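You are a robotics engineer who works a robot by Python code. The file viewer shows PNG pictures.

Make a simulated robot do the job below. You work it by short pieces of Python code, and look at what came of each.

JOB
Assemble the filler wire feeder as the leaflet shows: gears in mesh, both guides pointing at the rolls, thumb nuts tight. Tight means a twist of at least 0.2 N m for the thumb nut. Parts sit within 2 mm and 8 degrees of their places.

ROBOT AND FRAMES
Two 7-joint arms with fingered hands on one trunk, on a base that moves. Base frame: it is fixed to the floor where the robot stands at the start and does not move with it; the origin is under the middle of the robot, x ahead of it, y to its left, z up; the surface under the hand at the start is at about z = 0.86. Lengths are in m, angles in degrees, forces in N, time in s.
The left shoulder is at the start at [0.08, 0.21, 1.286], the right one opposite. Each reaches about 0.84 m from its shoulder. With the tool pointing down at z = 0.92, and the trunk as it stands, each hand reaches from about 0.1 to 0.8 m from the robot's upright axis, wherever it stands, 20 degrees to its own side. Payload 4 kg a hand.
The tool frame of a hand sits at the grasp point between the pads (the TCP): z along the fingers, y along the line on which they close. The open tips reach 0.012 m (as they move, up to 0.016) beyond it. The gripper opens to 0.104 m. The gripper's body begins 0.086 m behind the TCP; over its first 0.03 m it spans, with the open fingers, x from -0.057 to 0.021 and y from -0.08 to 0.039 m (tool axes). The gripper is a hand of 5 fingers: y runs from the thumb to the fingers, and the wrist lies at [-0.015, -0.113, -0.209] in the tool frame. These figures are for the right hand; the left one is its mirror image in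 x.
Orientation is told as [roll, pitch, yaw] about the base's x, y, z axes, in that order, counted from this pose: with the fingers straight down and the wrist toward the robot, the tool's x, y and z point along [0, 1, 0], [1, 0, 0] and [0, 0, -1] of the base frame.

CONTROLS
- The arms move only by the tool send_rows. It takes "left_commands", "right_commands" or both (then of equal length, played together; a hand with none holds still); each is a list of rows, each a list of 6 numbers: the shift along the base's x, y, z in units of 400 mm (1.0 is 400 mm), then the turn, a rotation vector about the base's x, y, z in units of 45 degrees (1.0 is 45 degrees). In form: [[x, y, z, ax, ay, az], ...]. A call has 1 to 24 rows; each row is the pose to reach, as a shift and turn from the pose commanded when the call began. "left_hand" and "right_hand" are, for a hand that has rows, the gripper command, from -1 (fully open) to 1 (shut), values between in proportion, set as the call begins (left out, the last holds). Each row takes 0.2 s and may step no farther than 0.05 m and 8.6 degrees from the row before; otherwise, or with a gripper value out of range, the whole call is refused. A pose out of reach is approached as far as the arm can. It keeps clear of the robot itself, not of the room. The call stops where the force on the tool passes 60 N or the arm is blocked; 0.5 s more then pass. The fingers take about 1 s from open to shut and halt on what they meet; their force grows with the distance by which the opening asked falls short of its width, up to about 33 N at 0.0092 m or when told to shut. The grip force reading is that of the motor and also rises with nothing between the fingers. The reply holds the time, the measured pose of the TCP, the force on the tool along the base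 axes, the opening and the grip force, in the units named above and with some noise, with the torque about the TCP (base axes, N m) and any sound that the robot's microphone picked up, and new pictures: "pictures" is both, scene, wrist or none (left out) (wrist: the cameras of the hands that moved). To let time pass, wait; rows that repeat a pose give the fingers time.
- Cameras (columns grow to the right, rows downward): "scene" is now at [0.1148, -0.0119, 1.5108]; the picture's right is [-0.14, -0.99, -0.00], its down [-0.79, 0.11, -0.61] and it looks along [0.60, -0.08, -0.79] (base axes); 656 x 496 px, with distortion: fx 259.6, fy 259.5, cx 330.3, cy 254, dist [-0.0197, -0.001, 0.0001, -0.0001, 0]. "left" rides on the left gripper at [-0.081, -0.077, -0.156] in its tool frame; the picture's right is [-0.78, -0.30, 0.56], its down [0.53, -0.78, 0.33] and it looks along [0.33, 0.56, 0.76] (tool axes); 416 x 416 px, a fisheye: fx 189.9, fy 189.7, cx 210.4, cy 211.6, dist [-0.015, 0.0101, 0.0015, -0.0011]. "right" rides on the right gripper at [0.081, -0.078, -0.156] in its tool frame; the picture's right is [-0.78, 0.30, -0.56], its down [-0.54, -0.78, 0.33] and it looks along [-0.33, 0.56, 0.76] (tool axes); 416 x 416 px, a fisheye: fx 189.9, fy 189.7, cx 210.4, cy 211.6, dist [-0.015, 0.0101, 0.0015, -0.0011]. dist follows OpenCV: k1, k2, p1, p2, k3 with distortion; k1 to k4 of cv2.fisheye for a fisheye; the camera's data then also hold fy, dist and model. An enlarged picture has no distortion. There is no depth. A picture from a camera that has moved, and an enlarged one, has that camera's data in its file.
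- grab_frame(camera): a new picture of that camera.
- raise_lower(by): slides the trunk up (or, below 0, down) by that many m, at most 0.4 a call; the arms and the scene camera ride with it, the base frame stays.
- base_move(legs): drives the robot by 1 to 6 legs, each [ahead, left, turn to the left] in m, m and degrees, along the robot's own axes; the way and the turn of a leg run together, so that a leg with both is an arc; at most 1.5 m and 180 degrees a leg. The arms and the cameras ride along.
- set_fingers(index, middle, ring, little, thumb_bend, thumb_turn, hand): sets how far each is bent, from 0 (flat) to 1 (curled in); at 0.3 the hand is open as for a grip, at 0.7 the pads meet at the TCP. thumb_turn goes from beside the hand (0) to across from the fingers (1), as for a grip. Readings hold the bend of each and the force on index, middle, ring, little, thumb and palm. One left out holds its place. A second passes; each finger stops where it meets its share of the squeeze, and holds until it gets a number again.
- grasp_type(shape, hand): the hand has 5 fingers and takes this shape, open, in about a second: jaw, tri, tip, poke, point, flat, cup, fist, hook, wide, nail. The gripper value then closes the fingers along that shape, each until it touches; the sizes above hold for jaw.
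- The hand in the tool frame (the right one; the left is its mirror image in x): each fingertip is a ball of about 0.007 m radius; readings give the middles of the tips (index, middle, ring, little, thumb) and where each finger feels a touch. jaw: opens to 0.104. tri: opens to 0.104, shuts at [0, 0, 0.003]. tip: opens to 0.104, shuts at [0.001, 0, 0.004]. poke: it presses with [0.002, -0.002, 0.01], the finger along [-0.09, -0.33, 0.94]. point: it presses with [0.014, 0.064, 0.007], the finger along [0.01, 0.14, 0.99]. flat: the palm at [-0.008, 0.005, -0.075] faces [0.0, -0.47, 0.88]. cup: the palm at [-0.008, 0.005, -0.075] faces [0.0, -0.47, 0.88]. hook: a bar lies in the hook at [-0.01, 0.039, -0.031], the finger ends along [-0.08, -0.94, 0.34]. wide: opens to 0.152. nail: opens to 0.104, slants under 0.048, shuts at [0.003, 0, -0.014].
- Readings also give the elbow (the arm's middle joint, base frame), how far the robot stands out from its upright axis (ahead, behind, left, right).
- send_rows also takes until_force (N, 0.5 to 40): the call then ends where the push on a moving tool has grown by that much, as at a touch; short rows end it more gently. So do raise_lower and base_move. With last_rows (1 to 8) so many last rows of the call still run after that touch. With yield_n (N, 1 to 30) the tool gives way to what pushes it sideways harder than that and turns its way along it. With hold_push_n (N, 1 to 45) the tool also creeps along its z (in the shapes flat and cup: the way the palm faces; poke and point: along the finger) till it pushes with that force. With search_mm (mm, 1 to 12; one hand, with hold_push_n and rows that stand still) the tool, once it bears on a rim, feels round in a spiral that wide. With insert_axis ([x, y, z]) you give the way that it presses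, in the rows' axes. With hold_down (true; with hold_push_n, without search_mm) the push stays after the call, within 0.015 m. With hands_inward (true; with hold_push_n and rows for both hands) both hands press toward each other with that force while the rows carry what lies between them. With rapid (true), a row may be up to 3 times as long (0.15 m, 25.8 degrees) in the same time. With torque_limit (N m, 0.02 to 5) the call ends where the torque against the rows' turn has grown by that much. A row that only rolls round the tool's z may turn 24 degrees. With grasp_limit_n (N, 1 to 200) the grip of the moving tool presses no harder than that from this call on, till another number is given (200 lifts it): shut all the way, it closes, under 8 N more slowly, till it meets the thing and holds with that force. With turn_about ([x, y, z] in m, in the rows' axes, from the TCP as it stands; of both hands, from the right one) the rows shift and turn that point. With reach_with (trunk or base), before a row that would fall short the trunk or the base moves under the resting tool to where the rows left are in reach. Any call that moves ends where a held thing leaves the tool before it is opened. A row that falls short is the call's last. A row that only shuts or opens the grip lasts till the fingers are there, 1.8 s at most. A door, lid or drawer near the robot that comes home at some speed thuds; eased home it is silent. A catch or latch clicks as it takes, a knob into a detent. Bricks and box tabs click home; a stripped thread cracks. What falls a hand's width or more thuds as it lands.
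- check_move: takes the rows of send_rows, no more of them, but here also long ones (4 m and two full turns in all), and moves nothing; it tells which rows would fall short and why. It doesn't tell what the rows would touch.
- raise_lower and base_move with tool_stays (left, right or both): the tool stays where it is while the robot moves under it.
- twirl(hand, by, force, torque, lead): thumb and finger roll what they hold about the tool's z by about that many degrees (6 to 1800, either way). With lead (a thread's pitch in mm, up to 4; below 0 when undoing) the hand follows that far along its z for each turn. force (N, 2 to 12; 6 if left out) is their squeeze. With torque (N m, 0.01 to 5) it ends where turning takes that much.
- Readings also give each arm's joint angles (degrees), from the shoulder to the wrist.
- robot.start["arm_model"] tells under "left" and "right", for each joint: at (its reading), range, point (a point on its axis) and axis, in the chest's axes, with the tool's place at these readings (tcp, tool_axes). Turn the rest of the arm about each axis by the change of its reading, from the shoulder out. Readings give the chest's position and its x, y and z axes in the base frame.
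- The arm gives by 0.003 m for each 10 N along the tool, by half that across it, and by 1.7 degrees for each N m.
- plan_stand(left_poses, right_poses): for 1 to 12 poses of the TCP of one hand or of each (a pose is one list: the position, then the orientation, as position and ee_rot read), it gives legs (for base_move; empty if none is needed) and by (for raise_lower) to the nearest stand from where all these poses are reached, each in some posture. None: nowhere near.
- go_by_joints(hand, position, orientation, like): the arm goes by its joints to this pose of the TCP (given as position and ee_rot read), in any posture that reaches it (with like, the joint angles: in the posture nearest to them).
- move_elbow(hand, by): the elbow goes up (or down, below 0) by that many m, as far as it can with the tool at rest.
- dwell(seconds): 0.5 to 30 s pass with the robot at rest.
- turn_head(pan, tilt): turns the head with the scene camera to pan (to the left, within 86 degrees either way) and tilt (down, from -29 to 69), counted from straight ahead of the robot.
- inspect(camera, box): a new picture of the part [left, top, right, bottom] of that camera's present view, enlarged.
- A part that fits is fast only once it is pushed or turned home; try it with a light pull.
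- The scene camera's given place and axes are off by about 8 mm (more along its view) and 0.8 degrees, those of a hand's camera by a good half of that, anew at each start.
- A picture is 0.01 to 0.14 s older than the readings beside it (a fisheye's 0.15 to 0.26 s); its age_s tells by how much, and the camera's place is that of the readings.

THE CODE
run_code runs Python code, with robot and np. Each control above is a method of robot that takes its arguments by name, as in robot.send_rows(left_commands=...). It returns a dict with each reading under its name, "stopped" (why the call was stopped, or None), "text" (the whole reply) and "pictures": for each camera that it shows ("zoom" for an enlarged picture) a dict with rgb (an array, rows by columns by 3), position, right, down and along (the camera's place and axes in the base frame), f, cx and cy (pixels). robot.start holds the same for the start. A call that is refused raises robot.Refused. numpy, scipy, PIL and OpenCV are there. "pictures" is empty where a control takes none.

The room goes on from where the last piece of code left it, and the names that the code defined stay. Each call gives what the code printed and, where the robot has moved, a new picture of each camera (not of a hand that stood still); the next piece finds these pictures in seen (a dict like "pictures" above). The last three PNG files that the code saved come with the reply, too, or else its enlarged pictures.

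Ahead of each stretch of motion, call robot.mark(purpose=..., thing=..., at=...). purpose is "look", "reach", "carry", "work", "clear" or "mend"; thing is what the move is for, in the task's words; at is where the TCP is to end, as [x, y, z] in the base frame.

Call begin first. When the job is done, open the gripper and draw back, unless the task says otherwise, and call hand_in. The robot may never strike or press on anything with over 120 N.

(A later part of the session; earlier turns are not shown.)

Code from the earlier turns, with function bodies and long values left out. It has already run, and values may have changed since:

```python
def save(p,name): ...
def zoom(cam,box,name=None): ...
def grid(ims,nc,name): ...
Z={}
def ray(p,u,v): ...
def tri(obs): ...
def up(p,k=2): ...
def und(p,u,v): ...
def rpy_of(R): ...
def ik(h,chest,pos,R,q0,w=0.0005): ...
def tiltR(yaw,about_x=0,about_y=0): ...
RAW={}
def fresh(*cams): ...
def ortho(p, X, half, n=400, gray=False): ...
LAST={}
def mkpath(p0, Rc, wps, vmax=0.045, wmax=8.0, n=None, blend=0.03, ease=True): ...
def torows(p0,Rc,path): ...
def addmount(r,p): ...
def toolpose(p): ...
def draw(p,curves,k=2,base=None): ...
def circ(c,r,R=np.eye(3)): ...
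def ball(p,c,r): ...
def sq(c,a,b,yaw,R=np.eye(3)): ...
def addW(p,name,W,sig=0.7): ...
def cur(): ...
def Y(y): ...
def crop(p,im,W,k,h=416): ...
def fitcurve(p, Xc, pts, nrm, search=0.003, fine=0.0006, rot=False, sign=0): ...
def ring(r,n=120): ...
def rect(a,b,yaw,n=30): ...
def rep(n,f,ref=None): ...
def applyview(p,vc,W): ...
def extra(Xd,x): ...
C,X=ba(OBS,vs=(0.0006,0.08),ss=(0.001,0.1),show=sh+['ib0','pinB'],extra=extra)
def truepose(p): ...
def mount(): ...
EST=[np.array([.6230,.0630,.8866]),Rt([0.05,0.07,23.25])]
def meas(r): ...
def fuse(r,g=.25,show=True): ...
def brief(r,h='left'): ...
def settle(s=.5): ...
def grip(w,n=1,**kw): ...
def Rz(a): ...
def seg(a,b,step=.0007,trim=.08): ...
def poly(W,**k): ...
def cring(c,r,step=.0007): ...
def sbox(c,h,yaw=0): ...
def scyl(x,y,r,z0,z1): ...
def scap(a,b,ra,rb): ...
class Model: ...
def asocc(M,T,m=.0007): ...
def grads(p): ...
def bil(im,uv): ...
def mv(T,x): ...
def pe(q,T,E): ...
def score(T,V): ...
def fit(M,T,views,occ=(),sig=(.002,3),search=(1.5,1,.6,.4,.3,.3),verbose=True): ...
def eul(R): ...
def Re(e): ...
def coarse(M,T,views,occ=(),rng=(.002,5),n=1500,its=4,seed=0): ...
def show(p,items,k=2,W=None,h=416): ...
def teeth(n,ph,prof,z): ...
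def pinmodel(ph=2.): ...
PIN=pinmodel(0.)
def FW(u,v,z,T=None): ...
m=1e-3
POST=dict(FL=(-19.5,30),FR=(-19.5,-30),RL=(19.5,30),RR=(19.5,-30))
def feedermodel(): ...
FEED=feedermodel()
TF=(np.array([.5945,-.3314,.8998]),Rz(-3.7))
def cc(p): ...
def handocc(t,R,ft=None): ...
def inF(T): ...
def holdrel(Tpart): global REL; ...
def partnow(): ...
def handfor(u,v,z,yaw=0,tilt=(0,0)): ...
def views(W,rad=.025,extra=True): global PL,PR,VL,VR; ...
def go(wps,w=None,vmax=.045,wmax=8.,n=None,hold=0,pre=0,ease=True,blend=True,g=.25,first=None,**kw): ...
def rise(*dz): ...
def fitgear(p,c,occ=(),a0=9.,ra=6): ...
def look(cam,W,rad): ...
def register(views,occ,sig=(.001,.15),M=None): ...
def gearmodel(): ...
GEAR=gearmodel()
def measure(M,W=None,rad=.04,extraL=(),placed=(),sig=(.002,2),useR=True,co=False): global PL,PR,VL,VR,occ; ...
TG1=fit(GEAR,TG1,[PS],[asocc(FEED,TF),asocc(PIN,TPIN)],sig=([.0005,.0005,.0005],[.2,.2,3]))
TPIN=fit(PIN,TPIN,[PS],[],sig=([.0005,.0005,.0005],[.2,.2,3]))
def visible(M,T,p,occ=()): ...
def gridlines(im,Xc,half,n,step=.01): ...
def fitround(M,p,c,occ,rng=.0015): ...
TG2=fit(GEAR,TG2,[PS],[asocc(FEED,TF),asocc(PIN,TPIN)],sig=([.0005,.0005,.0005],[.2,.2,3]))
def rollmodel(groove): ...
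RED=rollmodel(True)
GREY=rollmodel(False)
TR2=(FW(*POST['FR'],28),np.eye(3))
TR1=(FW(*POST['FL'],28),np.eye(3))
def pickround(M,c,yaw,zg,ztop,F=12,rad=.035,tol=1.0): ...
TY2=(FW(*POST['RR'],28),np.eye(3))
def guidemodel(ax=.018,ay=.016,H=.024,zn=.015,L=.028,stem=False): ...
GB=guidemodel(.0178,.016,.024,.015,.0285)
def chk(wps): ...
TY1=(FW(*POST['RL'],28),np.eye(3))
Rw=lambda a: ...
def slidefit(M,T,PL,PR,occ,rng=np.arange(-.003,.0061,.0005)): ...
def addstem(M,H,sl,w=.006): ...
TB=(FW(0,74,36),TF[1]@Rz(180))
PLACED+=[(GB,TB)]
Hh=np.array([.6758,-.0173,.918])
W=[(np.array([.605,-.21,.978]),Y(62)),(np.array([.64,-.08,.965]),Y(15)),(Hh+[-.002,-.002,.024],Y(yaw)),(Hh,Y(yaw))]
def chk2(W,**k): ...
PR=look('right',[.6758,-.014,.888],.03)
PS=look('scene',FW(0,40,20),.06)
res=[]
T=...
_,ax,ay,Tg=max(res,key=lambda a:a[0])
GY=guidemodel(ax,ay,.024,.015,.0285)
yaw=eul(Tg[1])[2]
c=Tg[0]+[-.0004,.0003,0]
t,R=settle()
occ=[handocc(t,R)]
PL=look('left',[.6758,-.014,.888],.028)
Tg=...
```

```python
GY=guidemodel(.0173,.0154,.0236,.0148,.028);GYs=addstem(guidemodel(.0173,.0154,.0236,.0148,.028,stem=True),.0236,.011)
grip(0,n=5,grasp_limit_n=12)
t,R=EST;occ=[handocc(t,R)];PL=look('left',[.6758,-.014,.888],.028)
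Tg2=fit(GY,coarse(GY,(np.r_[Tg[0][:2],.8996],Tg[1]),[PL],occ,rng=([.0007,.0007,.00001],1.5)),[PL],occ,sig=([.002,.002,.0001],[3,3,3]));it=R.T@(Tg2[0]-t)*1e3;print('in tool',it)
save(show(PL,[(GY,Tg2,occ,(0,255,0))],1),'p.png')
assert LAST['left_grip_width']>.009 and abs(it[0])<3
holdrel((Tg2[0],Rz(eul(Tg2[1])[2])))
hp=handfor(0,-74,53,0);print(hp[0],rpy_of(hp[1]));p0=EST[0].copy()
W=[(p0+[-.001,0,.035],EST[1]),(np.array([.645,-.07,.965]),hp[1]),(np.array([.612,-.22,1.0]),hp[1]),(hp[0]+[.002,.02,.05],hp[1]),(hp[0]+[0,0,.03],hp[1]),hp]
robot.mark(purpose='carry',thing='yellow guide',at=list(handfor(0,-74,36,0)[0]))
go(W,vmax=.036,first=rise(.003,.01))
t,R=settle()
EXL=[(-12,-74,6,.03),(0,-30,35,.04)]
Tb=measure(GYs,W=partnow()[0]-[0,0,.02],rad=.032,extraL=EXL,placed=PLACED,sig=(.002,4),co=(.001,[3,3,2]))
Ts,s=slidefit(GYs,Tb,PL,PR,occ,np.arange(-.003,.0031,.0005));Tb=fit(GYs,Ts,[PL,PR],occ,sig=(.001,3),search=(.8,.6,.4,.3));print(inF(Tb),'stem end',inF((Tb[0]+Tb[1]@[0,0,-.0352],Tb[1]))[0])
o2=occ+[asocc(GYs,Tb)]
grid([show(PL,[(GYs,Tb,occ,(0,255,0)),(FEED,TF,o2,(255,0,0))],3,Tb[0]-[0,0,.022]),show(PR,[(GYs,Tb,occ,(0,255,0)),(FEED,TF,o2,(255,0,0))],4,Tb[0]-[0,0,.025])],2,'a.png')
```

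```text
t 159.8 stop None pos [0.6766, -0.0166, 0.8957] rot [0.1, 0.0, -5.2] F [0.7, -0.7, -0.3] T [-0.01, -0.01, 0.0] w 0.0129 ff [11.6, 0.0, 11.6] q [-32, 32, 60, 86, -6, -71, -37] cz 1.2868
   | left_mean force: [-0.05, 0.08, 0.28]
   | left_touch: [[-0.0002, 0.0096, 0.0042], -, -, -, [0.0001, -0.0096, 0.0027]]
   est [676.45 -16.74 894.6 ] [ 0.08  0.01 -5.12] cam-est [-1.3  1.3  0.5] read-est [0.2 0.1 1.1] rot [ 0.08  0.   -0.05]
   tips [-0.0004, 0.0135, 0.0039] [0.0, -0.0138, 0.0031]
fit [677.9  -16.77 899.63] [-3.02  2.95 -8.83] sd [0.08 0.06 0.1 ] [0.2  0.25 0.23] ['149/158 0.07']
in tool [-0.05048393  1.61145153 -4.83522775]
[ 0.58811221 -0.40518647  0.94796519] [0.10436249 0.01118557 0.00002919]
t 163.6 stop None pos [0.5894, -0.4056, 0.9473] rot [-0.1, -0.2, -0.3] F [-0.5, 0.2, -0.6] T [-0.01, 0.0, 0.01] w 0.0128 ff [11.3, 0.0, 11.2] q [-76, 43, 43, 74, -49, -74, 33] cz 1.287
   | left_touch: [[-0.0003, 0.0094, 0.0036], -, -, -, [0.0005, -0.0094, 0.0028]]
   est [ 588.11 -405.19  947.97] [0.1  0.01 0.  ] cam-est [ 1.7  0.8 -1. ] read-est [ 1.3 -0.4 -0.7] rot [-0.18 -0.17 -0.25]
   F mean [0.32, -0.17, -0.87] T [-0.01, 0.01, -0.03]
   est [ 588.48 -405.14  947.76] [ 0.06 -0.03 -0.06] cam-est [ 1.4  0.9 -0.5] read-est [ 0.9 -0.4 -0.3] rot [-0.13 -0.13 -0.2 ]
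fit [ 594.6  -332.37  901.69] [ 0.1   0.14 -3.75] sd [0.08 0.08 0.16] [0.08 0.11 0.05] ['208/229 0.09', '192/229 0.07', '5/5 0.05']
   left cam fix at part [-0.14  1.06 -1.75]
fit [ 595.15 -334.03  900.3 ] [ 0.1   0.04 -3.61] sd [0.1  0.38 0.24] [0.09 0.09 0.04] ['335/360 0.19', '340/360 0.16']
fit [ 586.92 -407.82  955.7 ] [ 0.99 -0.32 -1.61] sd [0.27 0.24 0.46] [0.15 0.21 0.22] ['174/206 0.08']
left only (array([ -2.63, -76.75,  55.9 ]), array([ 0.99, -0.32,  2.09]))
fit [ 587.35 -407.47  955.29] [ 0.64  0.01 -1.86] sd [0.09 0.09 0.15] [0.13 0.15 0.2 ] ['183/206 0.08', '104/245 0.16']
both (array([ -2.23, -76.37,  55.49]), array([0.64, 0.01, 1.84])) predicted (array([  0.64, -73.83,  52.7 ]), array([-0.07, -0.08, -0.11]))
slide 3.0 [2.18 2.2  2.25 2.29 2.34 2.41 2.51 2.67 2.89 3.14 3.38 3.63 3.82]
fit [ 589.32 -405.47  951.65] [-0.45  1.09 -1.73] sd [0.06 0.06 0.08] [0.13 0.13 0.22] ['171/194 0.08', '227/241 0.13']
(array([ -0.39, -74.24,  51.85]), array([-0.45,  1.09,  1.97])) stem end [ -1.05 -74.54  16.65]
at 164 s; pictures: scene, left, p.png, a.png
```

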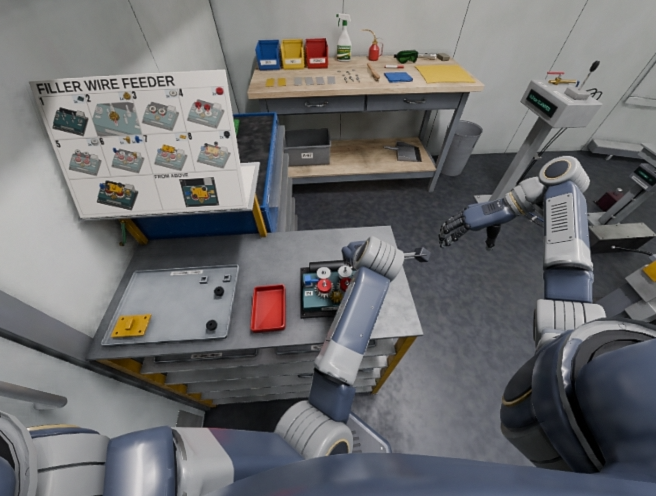

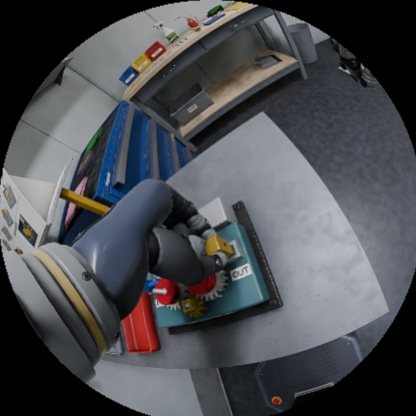

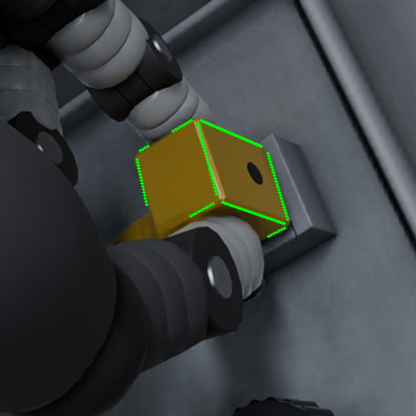

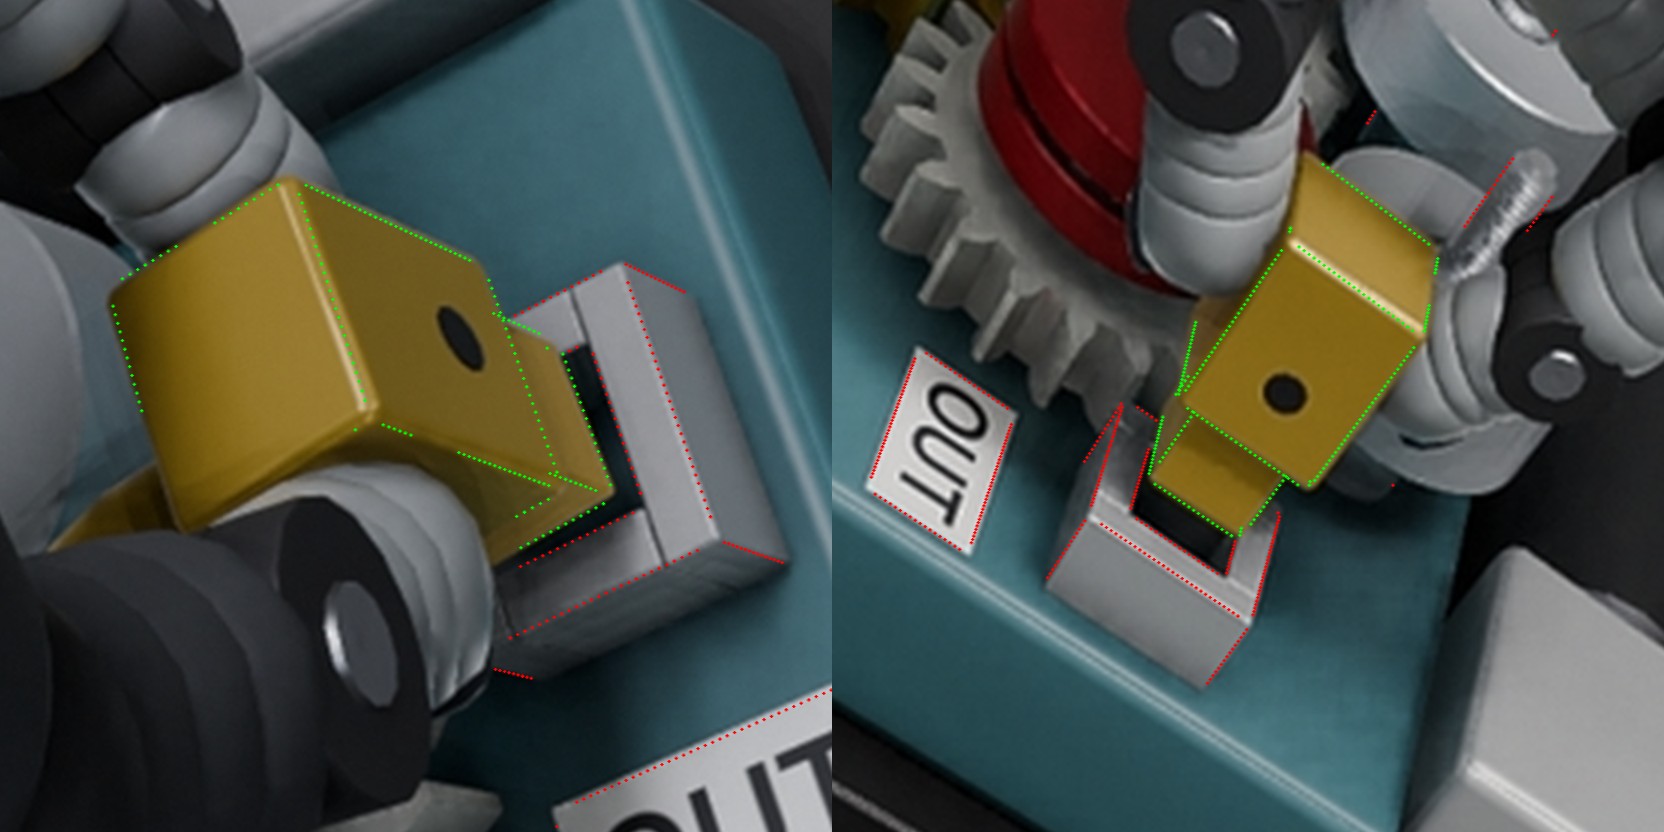

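```python
GYs=addstem(guidemodel(.0179,.016,.024,.015,.0285,stem=True),.024,.011)
Tb=fit(GYs,Tb,[PL,PR],occ,sig=(.001,3),search=(.8,.6,.4,.3));print(inF(Tb),'stem end',inF((Tb[0]+Tb[1]@[0,0,-.0355],Tb[1]))[0])
holdrel(Tb)
fr=[handfor(0,-74,z,0) for z in (51,49.8,48.5,47,45.5)]
go([handfor(0,-74,36.2,0)],first=fr,vmax=.003,ease=False,until_force=3)
t,R=settle();print(inF(partnow()))
Tb=measure(GB,W=partnow()[0]-[0,0,.015],rad=.032,extraL=EXL,placed=PLACED,sig=([.001,.001,.001],2),co=(.0007,[2,2,1]))
Ts,s=slidefit(GB,Tb,PL,PR,occ,np.arange(-.003,.0051,.0005));Tb=fit(GB,Ts,[PL,PR],occ,sig=(.001,3),search=(.8,.6,.4,.3));print(inF(Tb))
```

```text
fit [ 589.13 -405.58  951.6 ] [0.25 0.62 0.56] sd [0.06 0.05 0.07] [0.1  0.12 0.2 ] ['179/199 0.08', '232/244 0.12']
(array([ -0.57, -74.37,  51.8 ]), array([0.25, 0.62, 4.26])) stem end [ -0.97 -74.24  16.3 ]
t 166.2 stop None pos [0.5889, -0.4053, 0.9327] rot [-0.4, -0.6, -4.3] F [-0.1, 0.0, -1.2] T [-0.01, -0.03, 0.02] w 0.0125 ff [11.1, 0.0, 10.4] q [-76, 40, 44, 75, -45, -71, 29] cz 1.287
   | left_touch: [[-0.0011, 0.0094, 0.0043], -, -, -, [0.0, -0.0092, 0.0029]]
   est [ 589.45 -404.73  932.06] [-0.22 -0.69 -4.36] cam-est [-0.8  0.1  0.9] read-est [-0.5 -0.6  0.6] rot [-0.16  0.11  0.09]
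   F mean [0.8, 0.18, -0.47] T [0.01, 0.01, 0.05]
   est [ 589.27 -404.79  932.25] [-0.26 -0.66 -4.34] cam-est [-0.7  0.1  0.8] read-est [-0.5 -0.6  0.5] rot [-0.13  0.07  0.07]
(array([ -0.31, -74.13,  36.56]), array([-0.08,  0.04,  0.04]))
fit [ 594.63 -331.94  901.35] [ 0.23  0.18 -3.87] sd [0.07 0.08 0.17] [0.08 0.12 0.03] ['133/170 0.06', '135/170 0.07', '19/22 0.08']
   left cam fix at part [-0.02  0.67 -1.25]
fit [ 595.11 -333.12  901.95] [ 0.11  0.29 -3.72] sd [0.1  0.45 0.29] [0.09 0.1  0.05] ['273/331 0.27', '267/331 0.30']
fit [ 591.49 -404.14  933.35] [-0.48  0.81 -3.01] sd [0.22 0.17 0.37] [0.15 0.31 0.19] ['131/132 0.04']
left only (array([  1.69, -72.78,  33.55]), array([-0.48,  0.81,  0.69]))
fit [ 591.91 -403.79  932.58] [-0.7   0.88 -3.14] sd [0.11 0.07 0.12] [0.15 0.29 0.18] ['129/131 0.06', '84/164 0.21']
both (array([  2.09, -72.4 ,  32.78]), array([-0.7 ,  0.88,  0.56])) predicted (array([ -0.31, -74.13,  36.56]), array([-0.08,  0.04,  0.04]))
slide -3.0 [4.24 4.03 3.61 3.45 3.61 3.69 3.64 3.49 3.28 3.1  2.88 2.66 2.44 2.34 2.22 2.11 1.92]
fit [ 589.87 -404.87  934.83] [-1.9   0.5  -1.91] sd [0.07 0.05 0.08] [0.21 0.22 0.2 ] ['111/149 0.06', '156/176 0.14']
(array([  0.12, -73.61,  35.03]), array([-1.9 ,  0.5 ,  1.79]))
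at 167 s; pictures: scene, left, a.png
```

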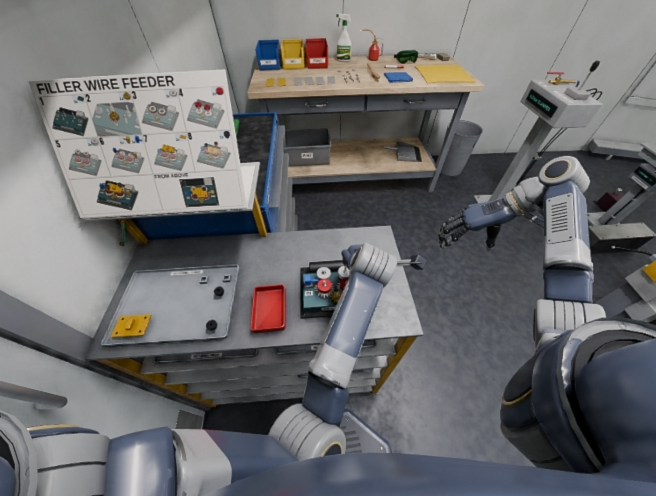

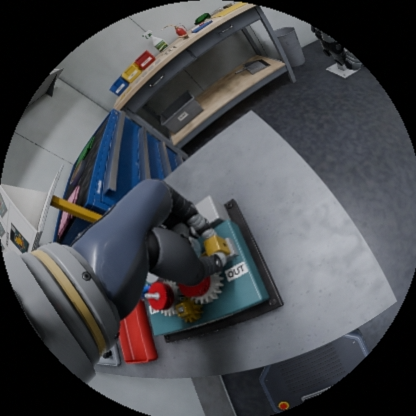

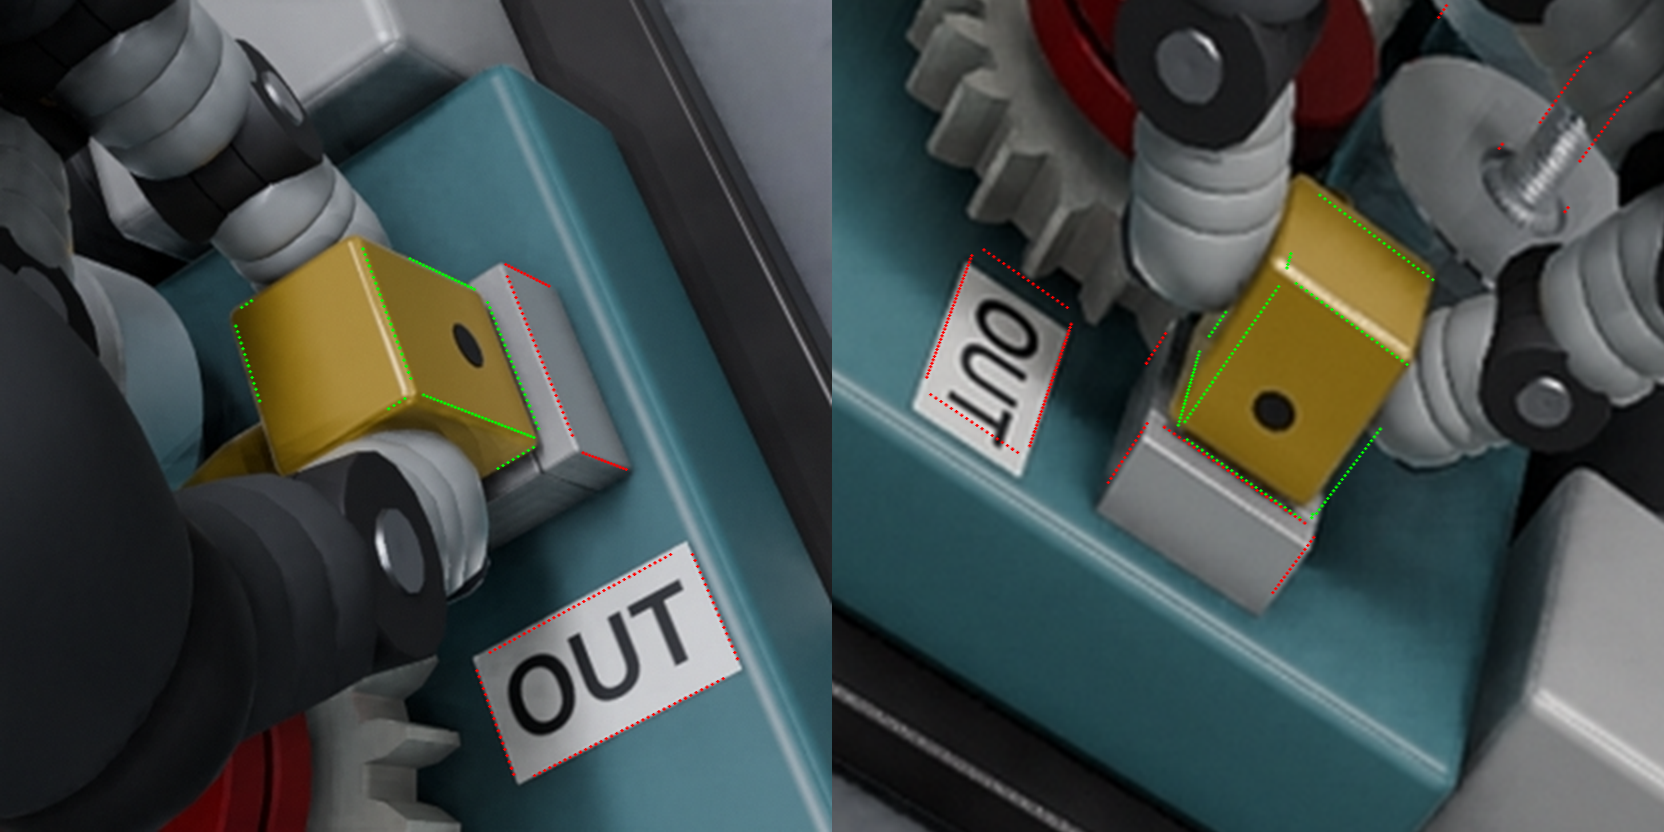

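```python
TYG=(FW(0,-74,36),TF[1]);PLACED+=[(GB,TYG)]
robot.mark(purpose='clear',thing='yellow guide',at=list(EST[0]+[0,0,.04]))
go([(EST[0]+[0,0,.042],EST[1])],w=.036,pre=1,first=rise(.002,.008),vmax=.022,ease=False)
fresh('scene');Z['cs']=look('scene',[.555,.215,.88],.055)
for k in('t3','l2','lt1b','cv1','g_c'): Z[k].setdefault('cam','left')
c0=np.array([.5555,.2185,.8766]);print(X['cRR'],X['cFR'])
grid([gridlines(ortho(Z[k],np.r_[c0[:2],z],.05,500),0,.05,500) for z in (.8766,.8886) for k in ('cs','cv1','lt1b')],3,'a.png')
```

```text
t 169.2 stop None pos [0.5895, -0.4051, 0.9731] rot [-0.4, -0.6, -4.3] F [-0.7, 0.2, -0.7] T [0.0, -0.04, -0.01] w 0.0352 ff [0.0, 0.0, 0.0] q [-76, 44, 42, 78, -46, -77, 26] cz 1.287
   est [ 589.12 -404.85  974.42] [-0.29 -0.64 -4.32] cam-est [-0.1 -0.4  1. ] read-est [ 0.4 -0.3 -1.3] rot [-0.11  0.11  0.08]
[0.57453246 0.18835629 0.87671951] [0.53559557 0.19103943 0.87659515]
at 169 s; pictures: scene, left, a.png
```

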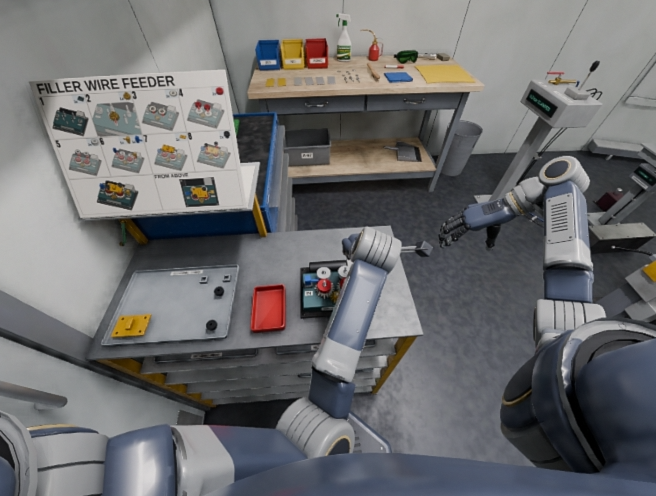

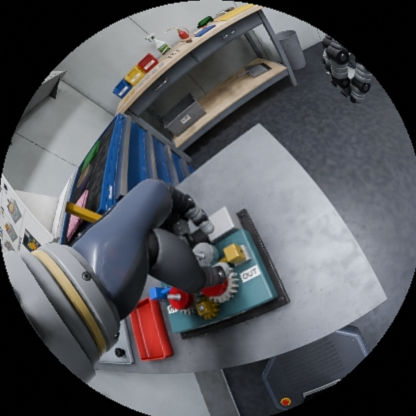

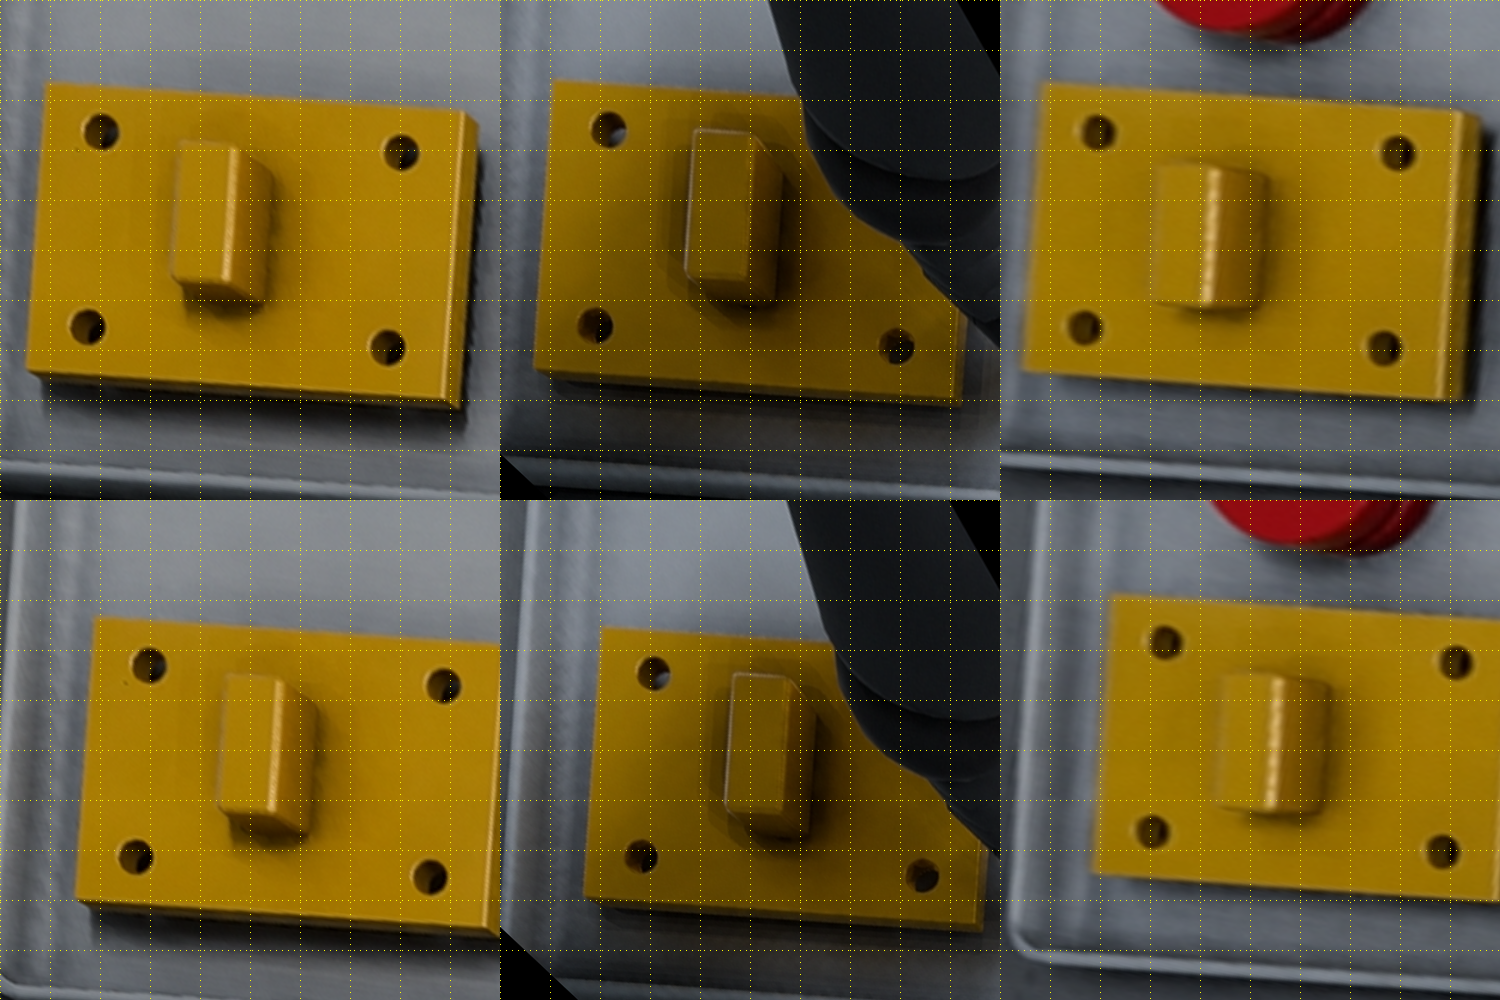

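```python
S0=robot.start['pictures']['scene'];L0=robot.start['pictures']['left'];S1=RAW['scene']
def onplane(p,u,v,n,d):
    r_=ray(p,*und(p,u,v));return p['position']+r_*(d-p['position']@n)/(r_@n)
n=np.array([np.sin(np.radians(3.9)),np.cos(np.radians(3.9)),0]);d=n@np.array([.47,.340,0])
print('top mount',onplane(S0,80,264,n,d).round(3),'low mount',onplane(S1,45,404,n,d).round(3))
print('low bend',tri([(S1,*und(S1,60,402)),(L0,*und(L0,229,331))]))
print('bar',[onplane(S0,u,v,n,d-.05).round(3) for u,v in ((112,265),(150,298))])
save(zoom('scene',[0,330,140,440]),'a.png')
q0=np.array(LAST['left_joint angles']);chest=np.array(LAST['chest position'])
for yw in (-3.9,):
    for qq in (q0,np.array([36,26,7,79,14,-72,-28])):
        q,e,pts=ik('left',chest,np.array([.5575,.2197,.89]),Y(yw),qq);print(q.round(0),'elbow',pts[3].round(3),'wrist',pts[5].round(3))
```

```text
top mount [0.397 0.345 1.185] low mount [0.394 0.345 0.868]
low bend (array([0.38417795, 0.29088458, 0.89711888]), [0.004805557866960388, 0.004805557866960375])
bar [array([0.39 , 0.295, 1.182]), array([0.39 , 0.295, 1.073])]
[ 10.  35.  62.  82.   5. -88. -73.] elbow [ 0.362 -0.04   1.036] wrist [0.445 0.242 1.099]
[ 44.  23.   8.  82.  27. -83. -54.] elbow [0.272 0.016 1.004] wrist [0.445 0.242 1.099]
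at 169 s; pictures: a.png
```

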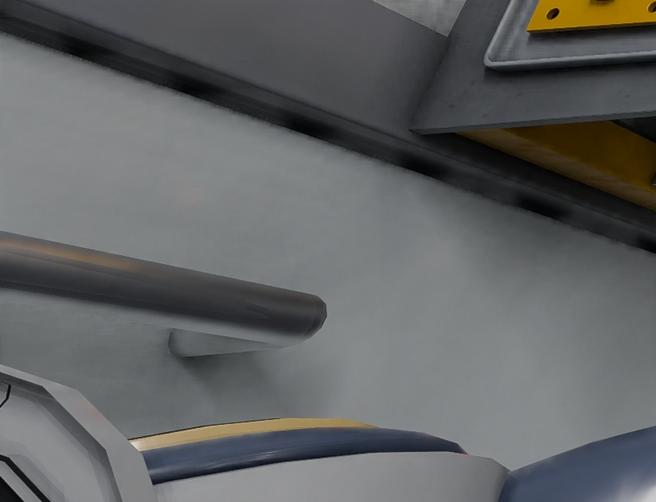

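```python
def covermodel(th=.004,hh=.0115):
    E=[poly(sq([0,0,-.0002],.0578,.0838,0)),poly(sq([0,0,-th+.0002],.0578,.0838,0))]+[cring([u*m,v*m,0],.0035) for u,v in POST.values()]
    return Model(E,[sbox([0,0,-th/2],[.0286,.0416,th/2-.0002]),sbox([0,0,hh/2],[.0142,.0062,hh/2+.0005])])
COV=covermodel()
Tc=(np.array([.5575,.2197,.8766]),Rz(-3.9));Tc=fit(COV,Tc,[Z['cs']],sig=([.002,.002,.0001],[.1,.1,2]))
Rc_=tiltR(-3.9,0,14);Hh=np.array([.5575,.2188,.904])
W=[(np.array([.585,-.36,.99]),Y(-4)),(np.array([.57,-.15,.985]),tiltR(-3.9,0,4)),(np.array([.56,.17,.945]),Rc_),(Hh+[0,-.003,.024],Rc_),(Hh,Rc_)]
chk2(W,vmax=.048)
robot.mark(purpose='reach',thing='cover plate',at=[.5575,.2188,.889])
go(W,w=.041,vmax=.048)
t,R=settle();occ=[handocc(t,R)];print(LAST['left_elbow'])
PL=look('left',Tc[0],.055)
Tc=fit(COV,coarse(COV,Tc,[PL],occ,rng=([.0015,.0015,.0001],[.01,.01,.5])),[PL],occ,sig=([.002,.002,.0003],[.2,.2,2]));print('rel TCP',(Tc[0]-t)*1e3)
PS=look('scene',FW(0,0,20),.075)
grid([show(PL,[(COV,Tc,occ,(0,255,0))]),crop(PS,up(PS,2),FW(0,0,20),2)],2,'a.png')
```

```text
fit [557.2  219.25 876.61] [ 0.06  0.08 -3.92] sd [0.06 0.08 0.1 ] [0.05 0.07 0.06] ['725/727 0.17']
16 every row is in reach
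t 172.9 stop None pos [0.5576, 0.2188, 0.9054] rot [14.0, -0.2, -4.1] F [0.6, 1.0, 1.3] T [0.0, 0.01, 0.02] w 0.0385 ff [0.0, 0.0, 0.0] q [-3, 29, 66, 93, 4, -80, -74] cz 1.2856
   est [557.5 218.8 904. ] [14.   0.  -3.9] cam-est [-0.3  0.4  1.2] read-est [0.1 0.  1.4] rot [-0.02 -0.15 -0.14]
   F mean [0.21, -0.08, -0.06] T [-0.02, 0.02, -0.01]
   est [557.47 218.85 904.33] [14.   -0.04 -3.93] cam-est [-0.3  0.2  0.9] read-est [ 0.1 -0.4  1.1] rot [-0.01 -0.06 -0.1 ]
[0.3333, -0.0753, 1.0194]
fit [557.06 218.62 876.79] [-0.03  0.36 -3.8 ] sd [0.07 0.08 0.14] [0.07 0.1  0.04] ['572/575 0.06']
rel TCP [ -0.3872061   -0.21214537 -27.78907994]
at 173 s; pictures: scene, left, a.png
```

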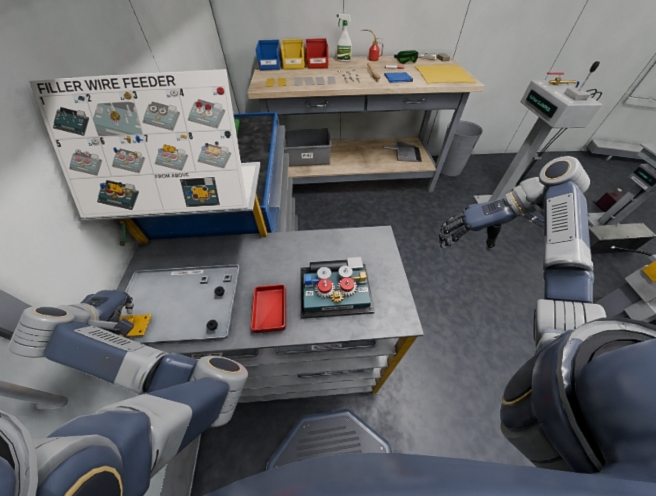

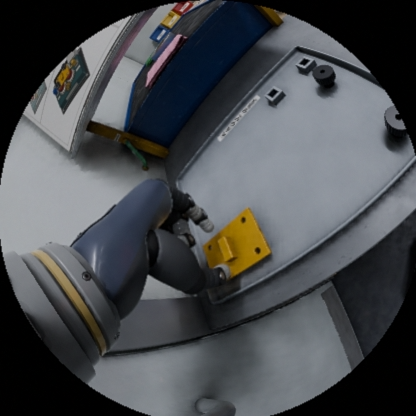

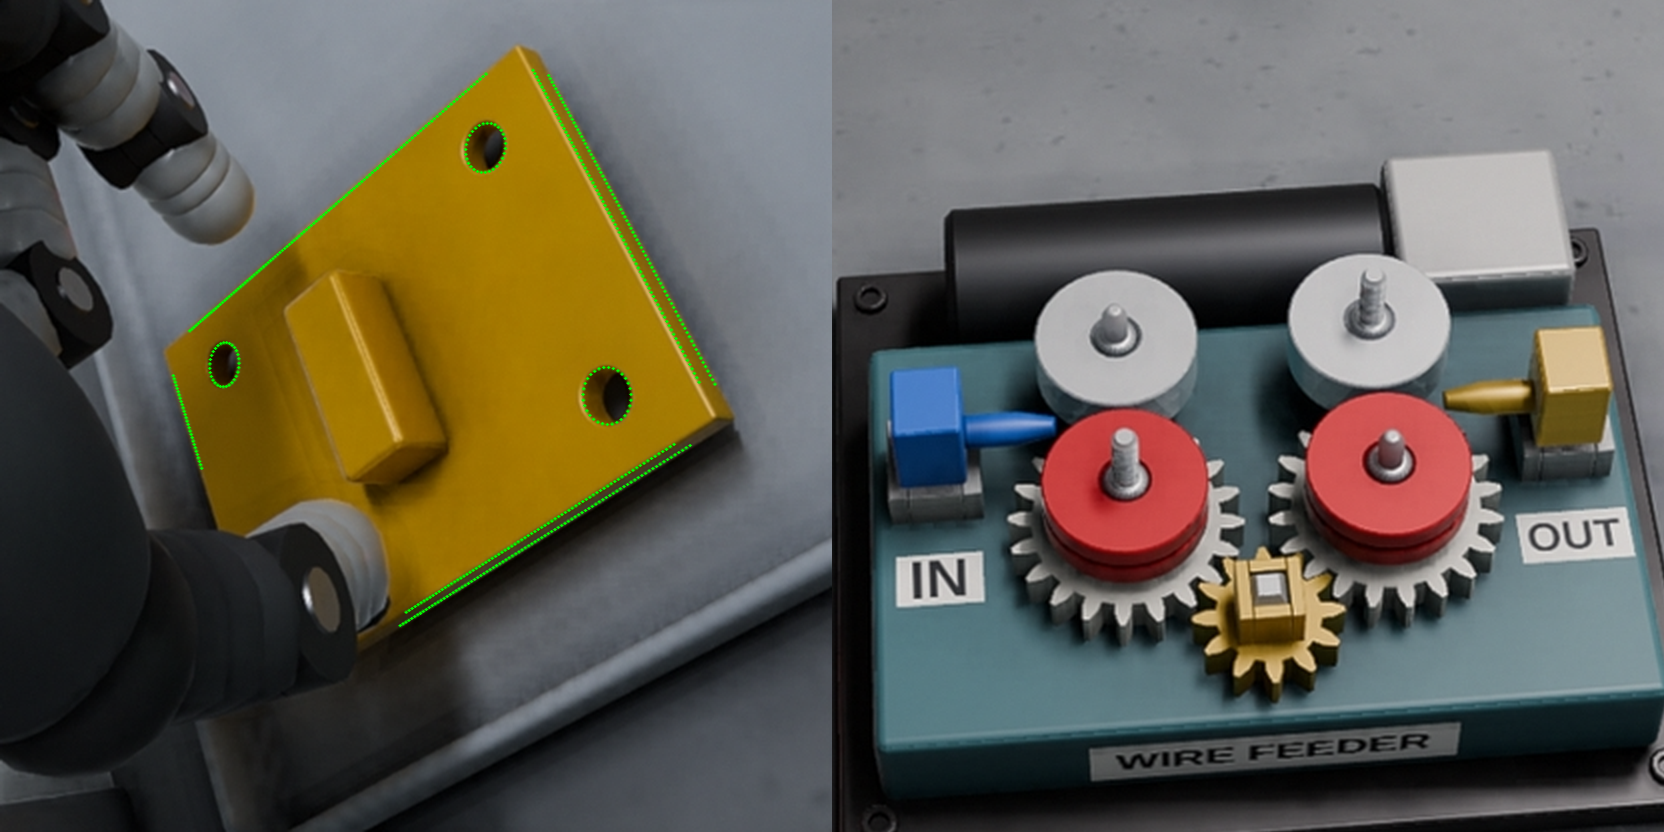

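```python
def regcoarse(views,occ):
    for p in views: p.pop('fix',None)
    T=coarse(FEED,TF,views,occ,rng=(.002,.1),n=600,its=2);Rf=TF[1]@T[1].T
    for p in views: p['fix']=(Rf,TF[0]-Rf@T[0])
    return register(views,occ)
def survey(items,show_=True):
    fresh('scene','right')
    VS=[look('scene',FW(0,0,20),.075)];VR_=[look('right',FW(0,0,25),.03),look('right',FW(0,-45,20),.03),look('right',FW(-30,0,20),.03)]
    oc=[asocc(*a) for a in items.values()]
    regcoarse(VS,oc);regcoarse(VR_,oc);out={}
    for n,(M,T) in items.items():
        o=[asocc(*a) for k_,a in items.items() if k_!=n]+[asocc(FEED,TF,.0)]
        rnd=M in (RED,GREY) or getattr(M,'round',False)
        try:
            out[n]=fit(M,T,VS+VR_,o,sig=(.0015,[2,2,.01 if rnd else 3]),search=(1.5,1,.7,.5,.4),verbose=False);print(n,*inF(out[n]))
        except Exception as e: print(n,'no fit',e);out[n]=T
    if show_:
        it=[(items[n][0],out[n],[asocc(*a) for k_,a in items.items() if k_!=n],(0,255,0)) for n in items]
        grid([show(VS[0],it,2,FW(0,0,20)),show(VR_[0],it,3,FW(0,-10,20))],2,'s.png')
    return out
ITEMS=dict(pinion=(PIN,TPIN),gearL=(GEAR,TG1),gearR=(GEAR,TG2),redL=(RED,TR1),redR=(RED,TR2),greyL=(GREY,TY1),greyR=(GREY,TY2),blue=(GB,TB),yellow=(GY,TYG))
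out=survey(ITEMS)
Rc_=tiltR(eul(Tc[1])[2],0,14);c=Tc[0]+[0,-.0007,0]
go([(np.r_[c[:2],.8882],Rc_)],vmax=.004,until_force=2)
t,R=settle();occ=[handocc(t,R)]
PL=look('left',Tc[0],.055);Tc=fit(COV,Tc,[PL],occ,sig=([.002,.002,.001],[.5,.5,2]));print('rel TCP',(Tc[0]-t)*1e3)
save(show(PL,[(COV,Tc,occ,(0,255,0))],1),'p.png')
```

```text
fit [ 594.49 -331.4   899.65] [-0.03 -0.07 -3.64] sd [0.15 0.04 0.26] [0.08 0.13 0.05] ['496/528 0.17']
fit [ 594.36 -331.39  899.91] [-0.02  0.1  -3.66] sd [0.07 0.33 0.22] [0.09 0.08 0.03] ['355/364 0.21', '357/364 0.19', '354/364 0.22']
pinion [-46.02  -0.11  21.47] [ 0.16 -0.1  -0.21]
gearL [-18.97  30.29  13.55] [-0.46  0.01 30.4 ]
gearR [-19.66 -29.85  13.93] [-0.41 -0.38 22.66]
redL [-19.33  30.16  27.78] [ 0.58 -0.82  3.7 ]
redR [-19.61 -29.81  27.99] [ 0.36 -0.12  3.7 ]
greyL [19.35 29.66 27.9 ] [ 0.62 -0.18  3.7 ]
greyR [ 19.43 -29.77  28.2 ] [ 0.64 -0.43  3.7 ]
blue [-0.07 73.57 35.41] [  -2.92    1.03 -179.47]
yellow [ -0.19 -74.48  35.83] [1.82 0.18 1.24]
t 175.0 stop None pos [0.5568, 0.2176, 0.8883] rot [14.0, 0.0, -3.6] F [-0.1, -1.4, 0.6] T [-0.01, -0.03, 0.01] w 0.0385 ff [0.9, 0.0, 0.1] q [-4, 27, 66, 92, 5, -77, -74] cz 1.2857
   | left_touch: [[-0.0025, 0.0266, 0.0112], -, -, -, -]
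   est [557.06 217.92 888.2 ] [14.   0.  -3.8] cam-est [ 0.8  0.2 -1.3] read-est [-0.3 -0.3  0.1] rot [0.05 0.02 0.21]
   F mean [-0.04, 0.21, 1.07] T [0.04, -0.01, -0.02]
   est [557.12 217.9  888.04] [14.01  0.01 -3.75] cam-est [ 0.5 -0.1 -1.4] read-est [-0.4 -0.5  0.2] rot [0.03 0.03 0.14]
fit [556.61 218.42 877.42] [ 0.28  0.51 -3.96] sd [0.12 0.12 0.21] [0.1  0.14 0.06] ['431/447 0.06']
rel TCP [ -0.51858365   0.59136786 -10.47543401]
at 175 s; pictures: scene, left, s.png, p.png
```

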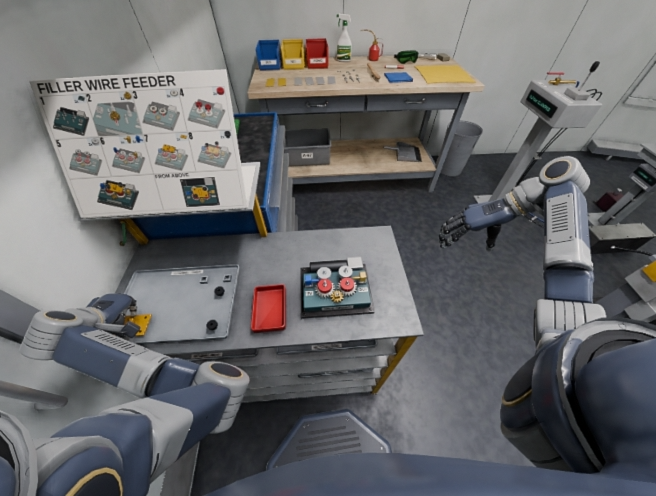

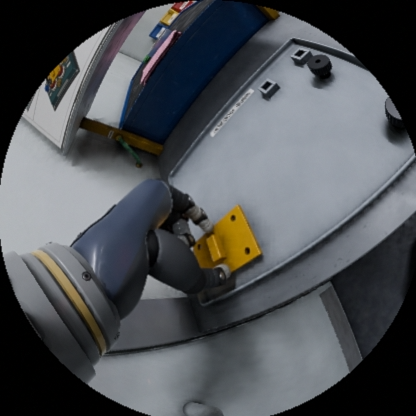

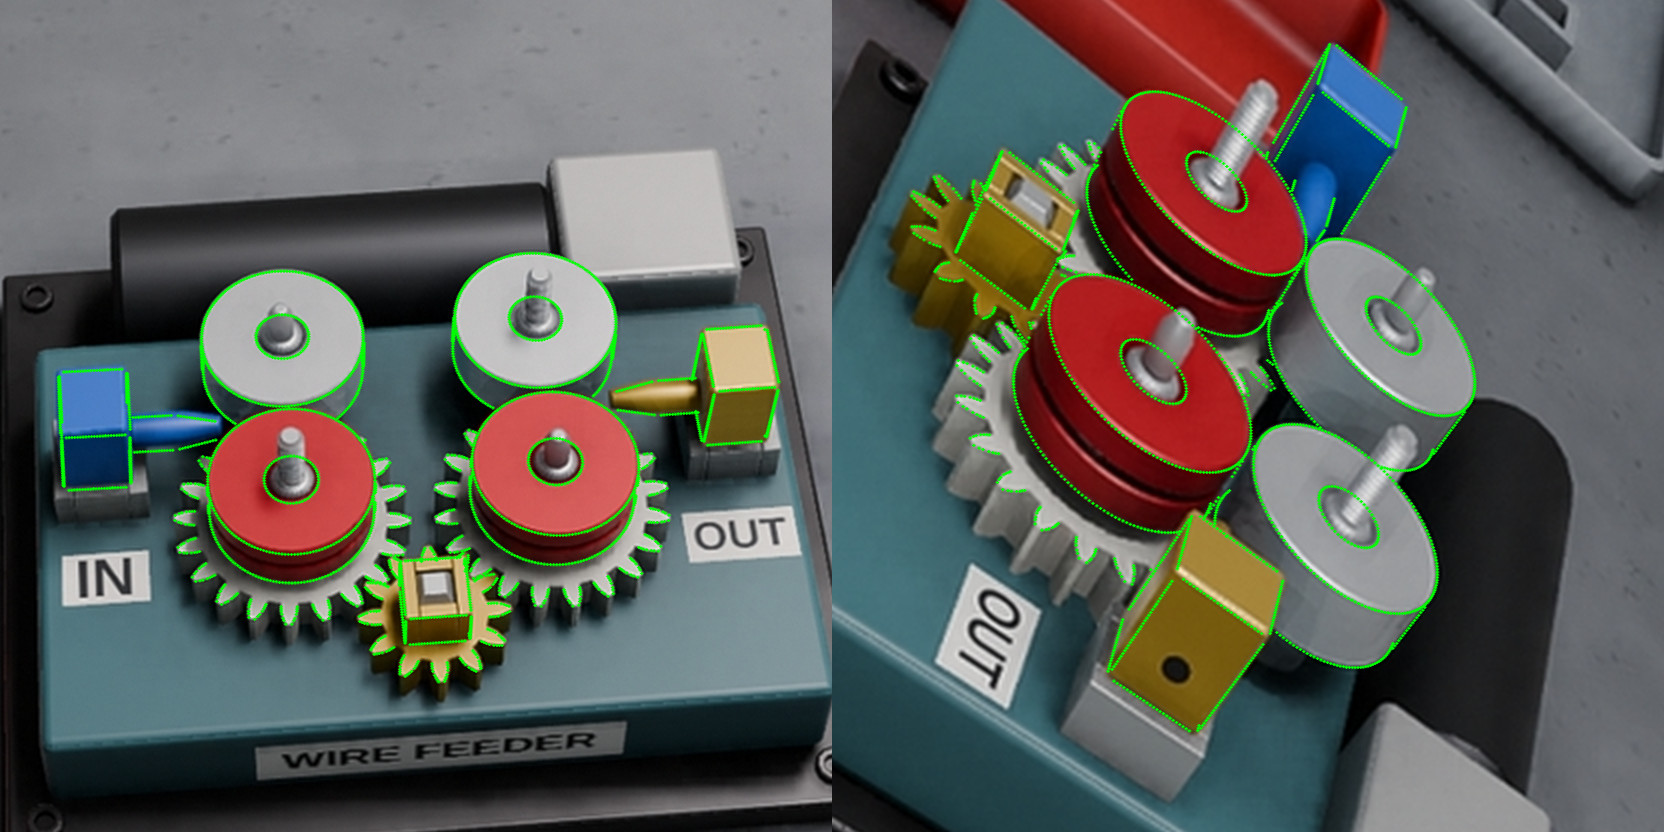

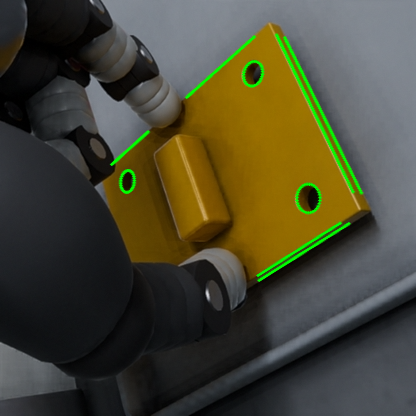

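```python
import inspect as _i
r=go([(EST[0]+[0,0,.0006],EST[1])],w=0,n=1,hold=4,grasp_limit_n=14)
print(r['left_finger forces'],r['left_touch'],r['left_fingertips'],r['left_grip_width'])
t,R=settle()
PL=look('left',Tc[0],.055);PR=look('right',Tc[0],.06);PS=look('scene',Tc[0],.06)
occ=[handocc(t,R)]
Tc2=fit(COV,Tc,[PL],occ,sig=(.0015,2))
print((Tc2[0]-Tc[0])*1e3,eul(Tc2[1]),eul(Tc[1]),(Tc2[0]-t)*1e3)
grid([show(PL,[(COV,Tc2,occ,(0,255,0))]),up(PS['rgb'],1) if False else show(PS,[(COV,Tc2,occ,(0,255,0))])],2,'a.png')
```

```text
t 176.9 stop None pos [0.5576, 0.2171, 0.8894] rot [14.0, 0.1, -3.6] F [-0.3, 0.7, 0.9] T [-0.02, 0.03, 0.0] w 0.037 ff [11.5, 0.1, 11.3] q [-4, 27, 66, 92, 5, -77, -74] cz 1.2857
   | left_mean force: [0.37, 0.02, 0.97]
   | left_touch: [[-0.0022, 0.0276, 0.0115], -, -, -, [-0.0024, -0.0311, 0.0122]]
   est [557.13 217.83 888.49] [14.02  0.01 -3.71] cam-est [ 0.1 -0.6  0. ] read-est [ 0.5 -0.7  0.9] rot [-0.04  0.07  0.1 ]
[11.5, 0.1, 0.0, 0.0, 11.3, 0.1] [[-0.0022, 0.0276, 0.0115], None, None, None, [-0.0024, -0.0311, 0.0122]] [[-0.0002, 0.025, 0.0047], [0.0091, -0.0046, -0.0561], [0.0251, -0.007, -0.0635], [0.036, -0.0068, -0.0678], [-0.0006, -0.0282, 0.0036]] 0.037
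   F mean [0.2, -0.05, 0.93] T [0.01, 0.03, -0.02]
   est [557.21 217.67 888.61] [14.01  0.03 -3.69] cam-est [ 0.1 -0.4 -0.1] read-est [ 0.4 -0.6  0.8] rot [-0.03  0.05  0.08]
fit [557.95 220.01 874.64] [ 0.62  0.78 -4.72] sd [0.12 0.14 0.25] [0.1  0.19 0.06] ['310/448 0.05']
[ 1.33683382  1.59138048 -2.77461629] [ 0.62  0.78 -4.72] [ 0.28  0.51 -3.96] [  0.68367007   2.46194564 -14.05678008]
at 177 s; pictures: scene
```

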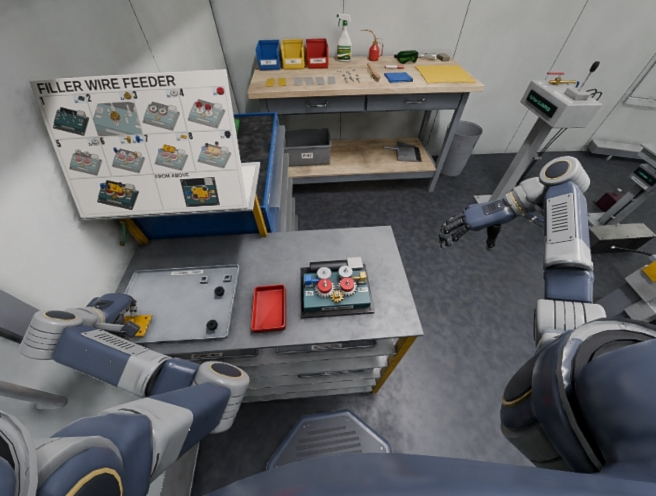

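View a.png

```text
The path a.png is not an absolute path, it should start with `/`. Maybe you meant /a.png?
```

```python
fresh('left','scene')
PL=look('left',Tc[0],.07);PS=look('scene',Tc[0],.07)
grid([show(PL,[]),show(PS,[])],2,'b.png')
import os;print(os.getcwd())
```

```text
/workdir/runs/start0
at 177 s; pictures: none, as the robot has not moved
```

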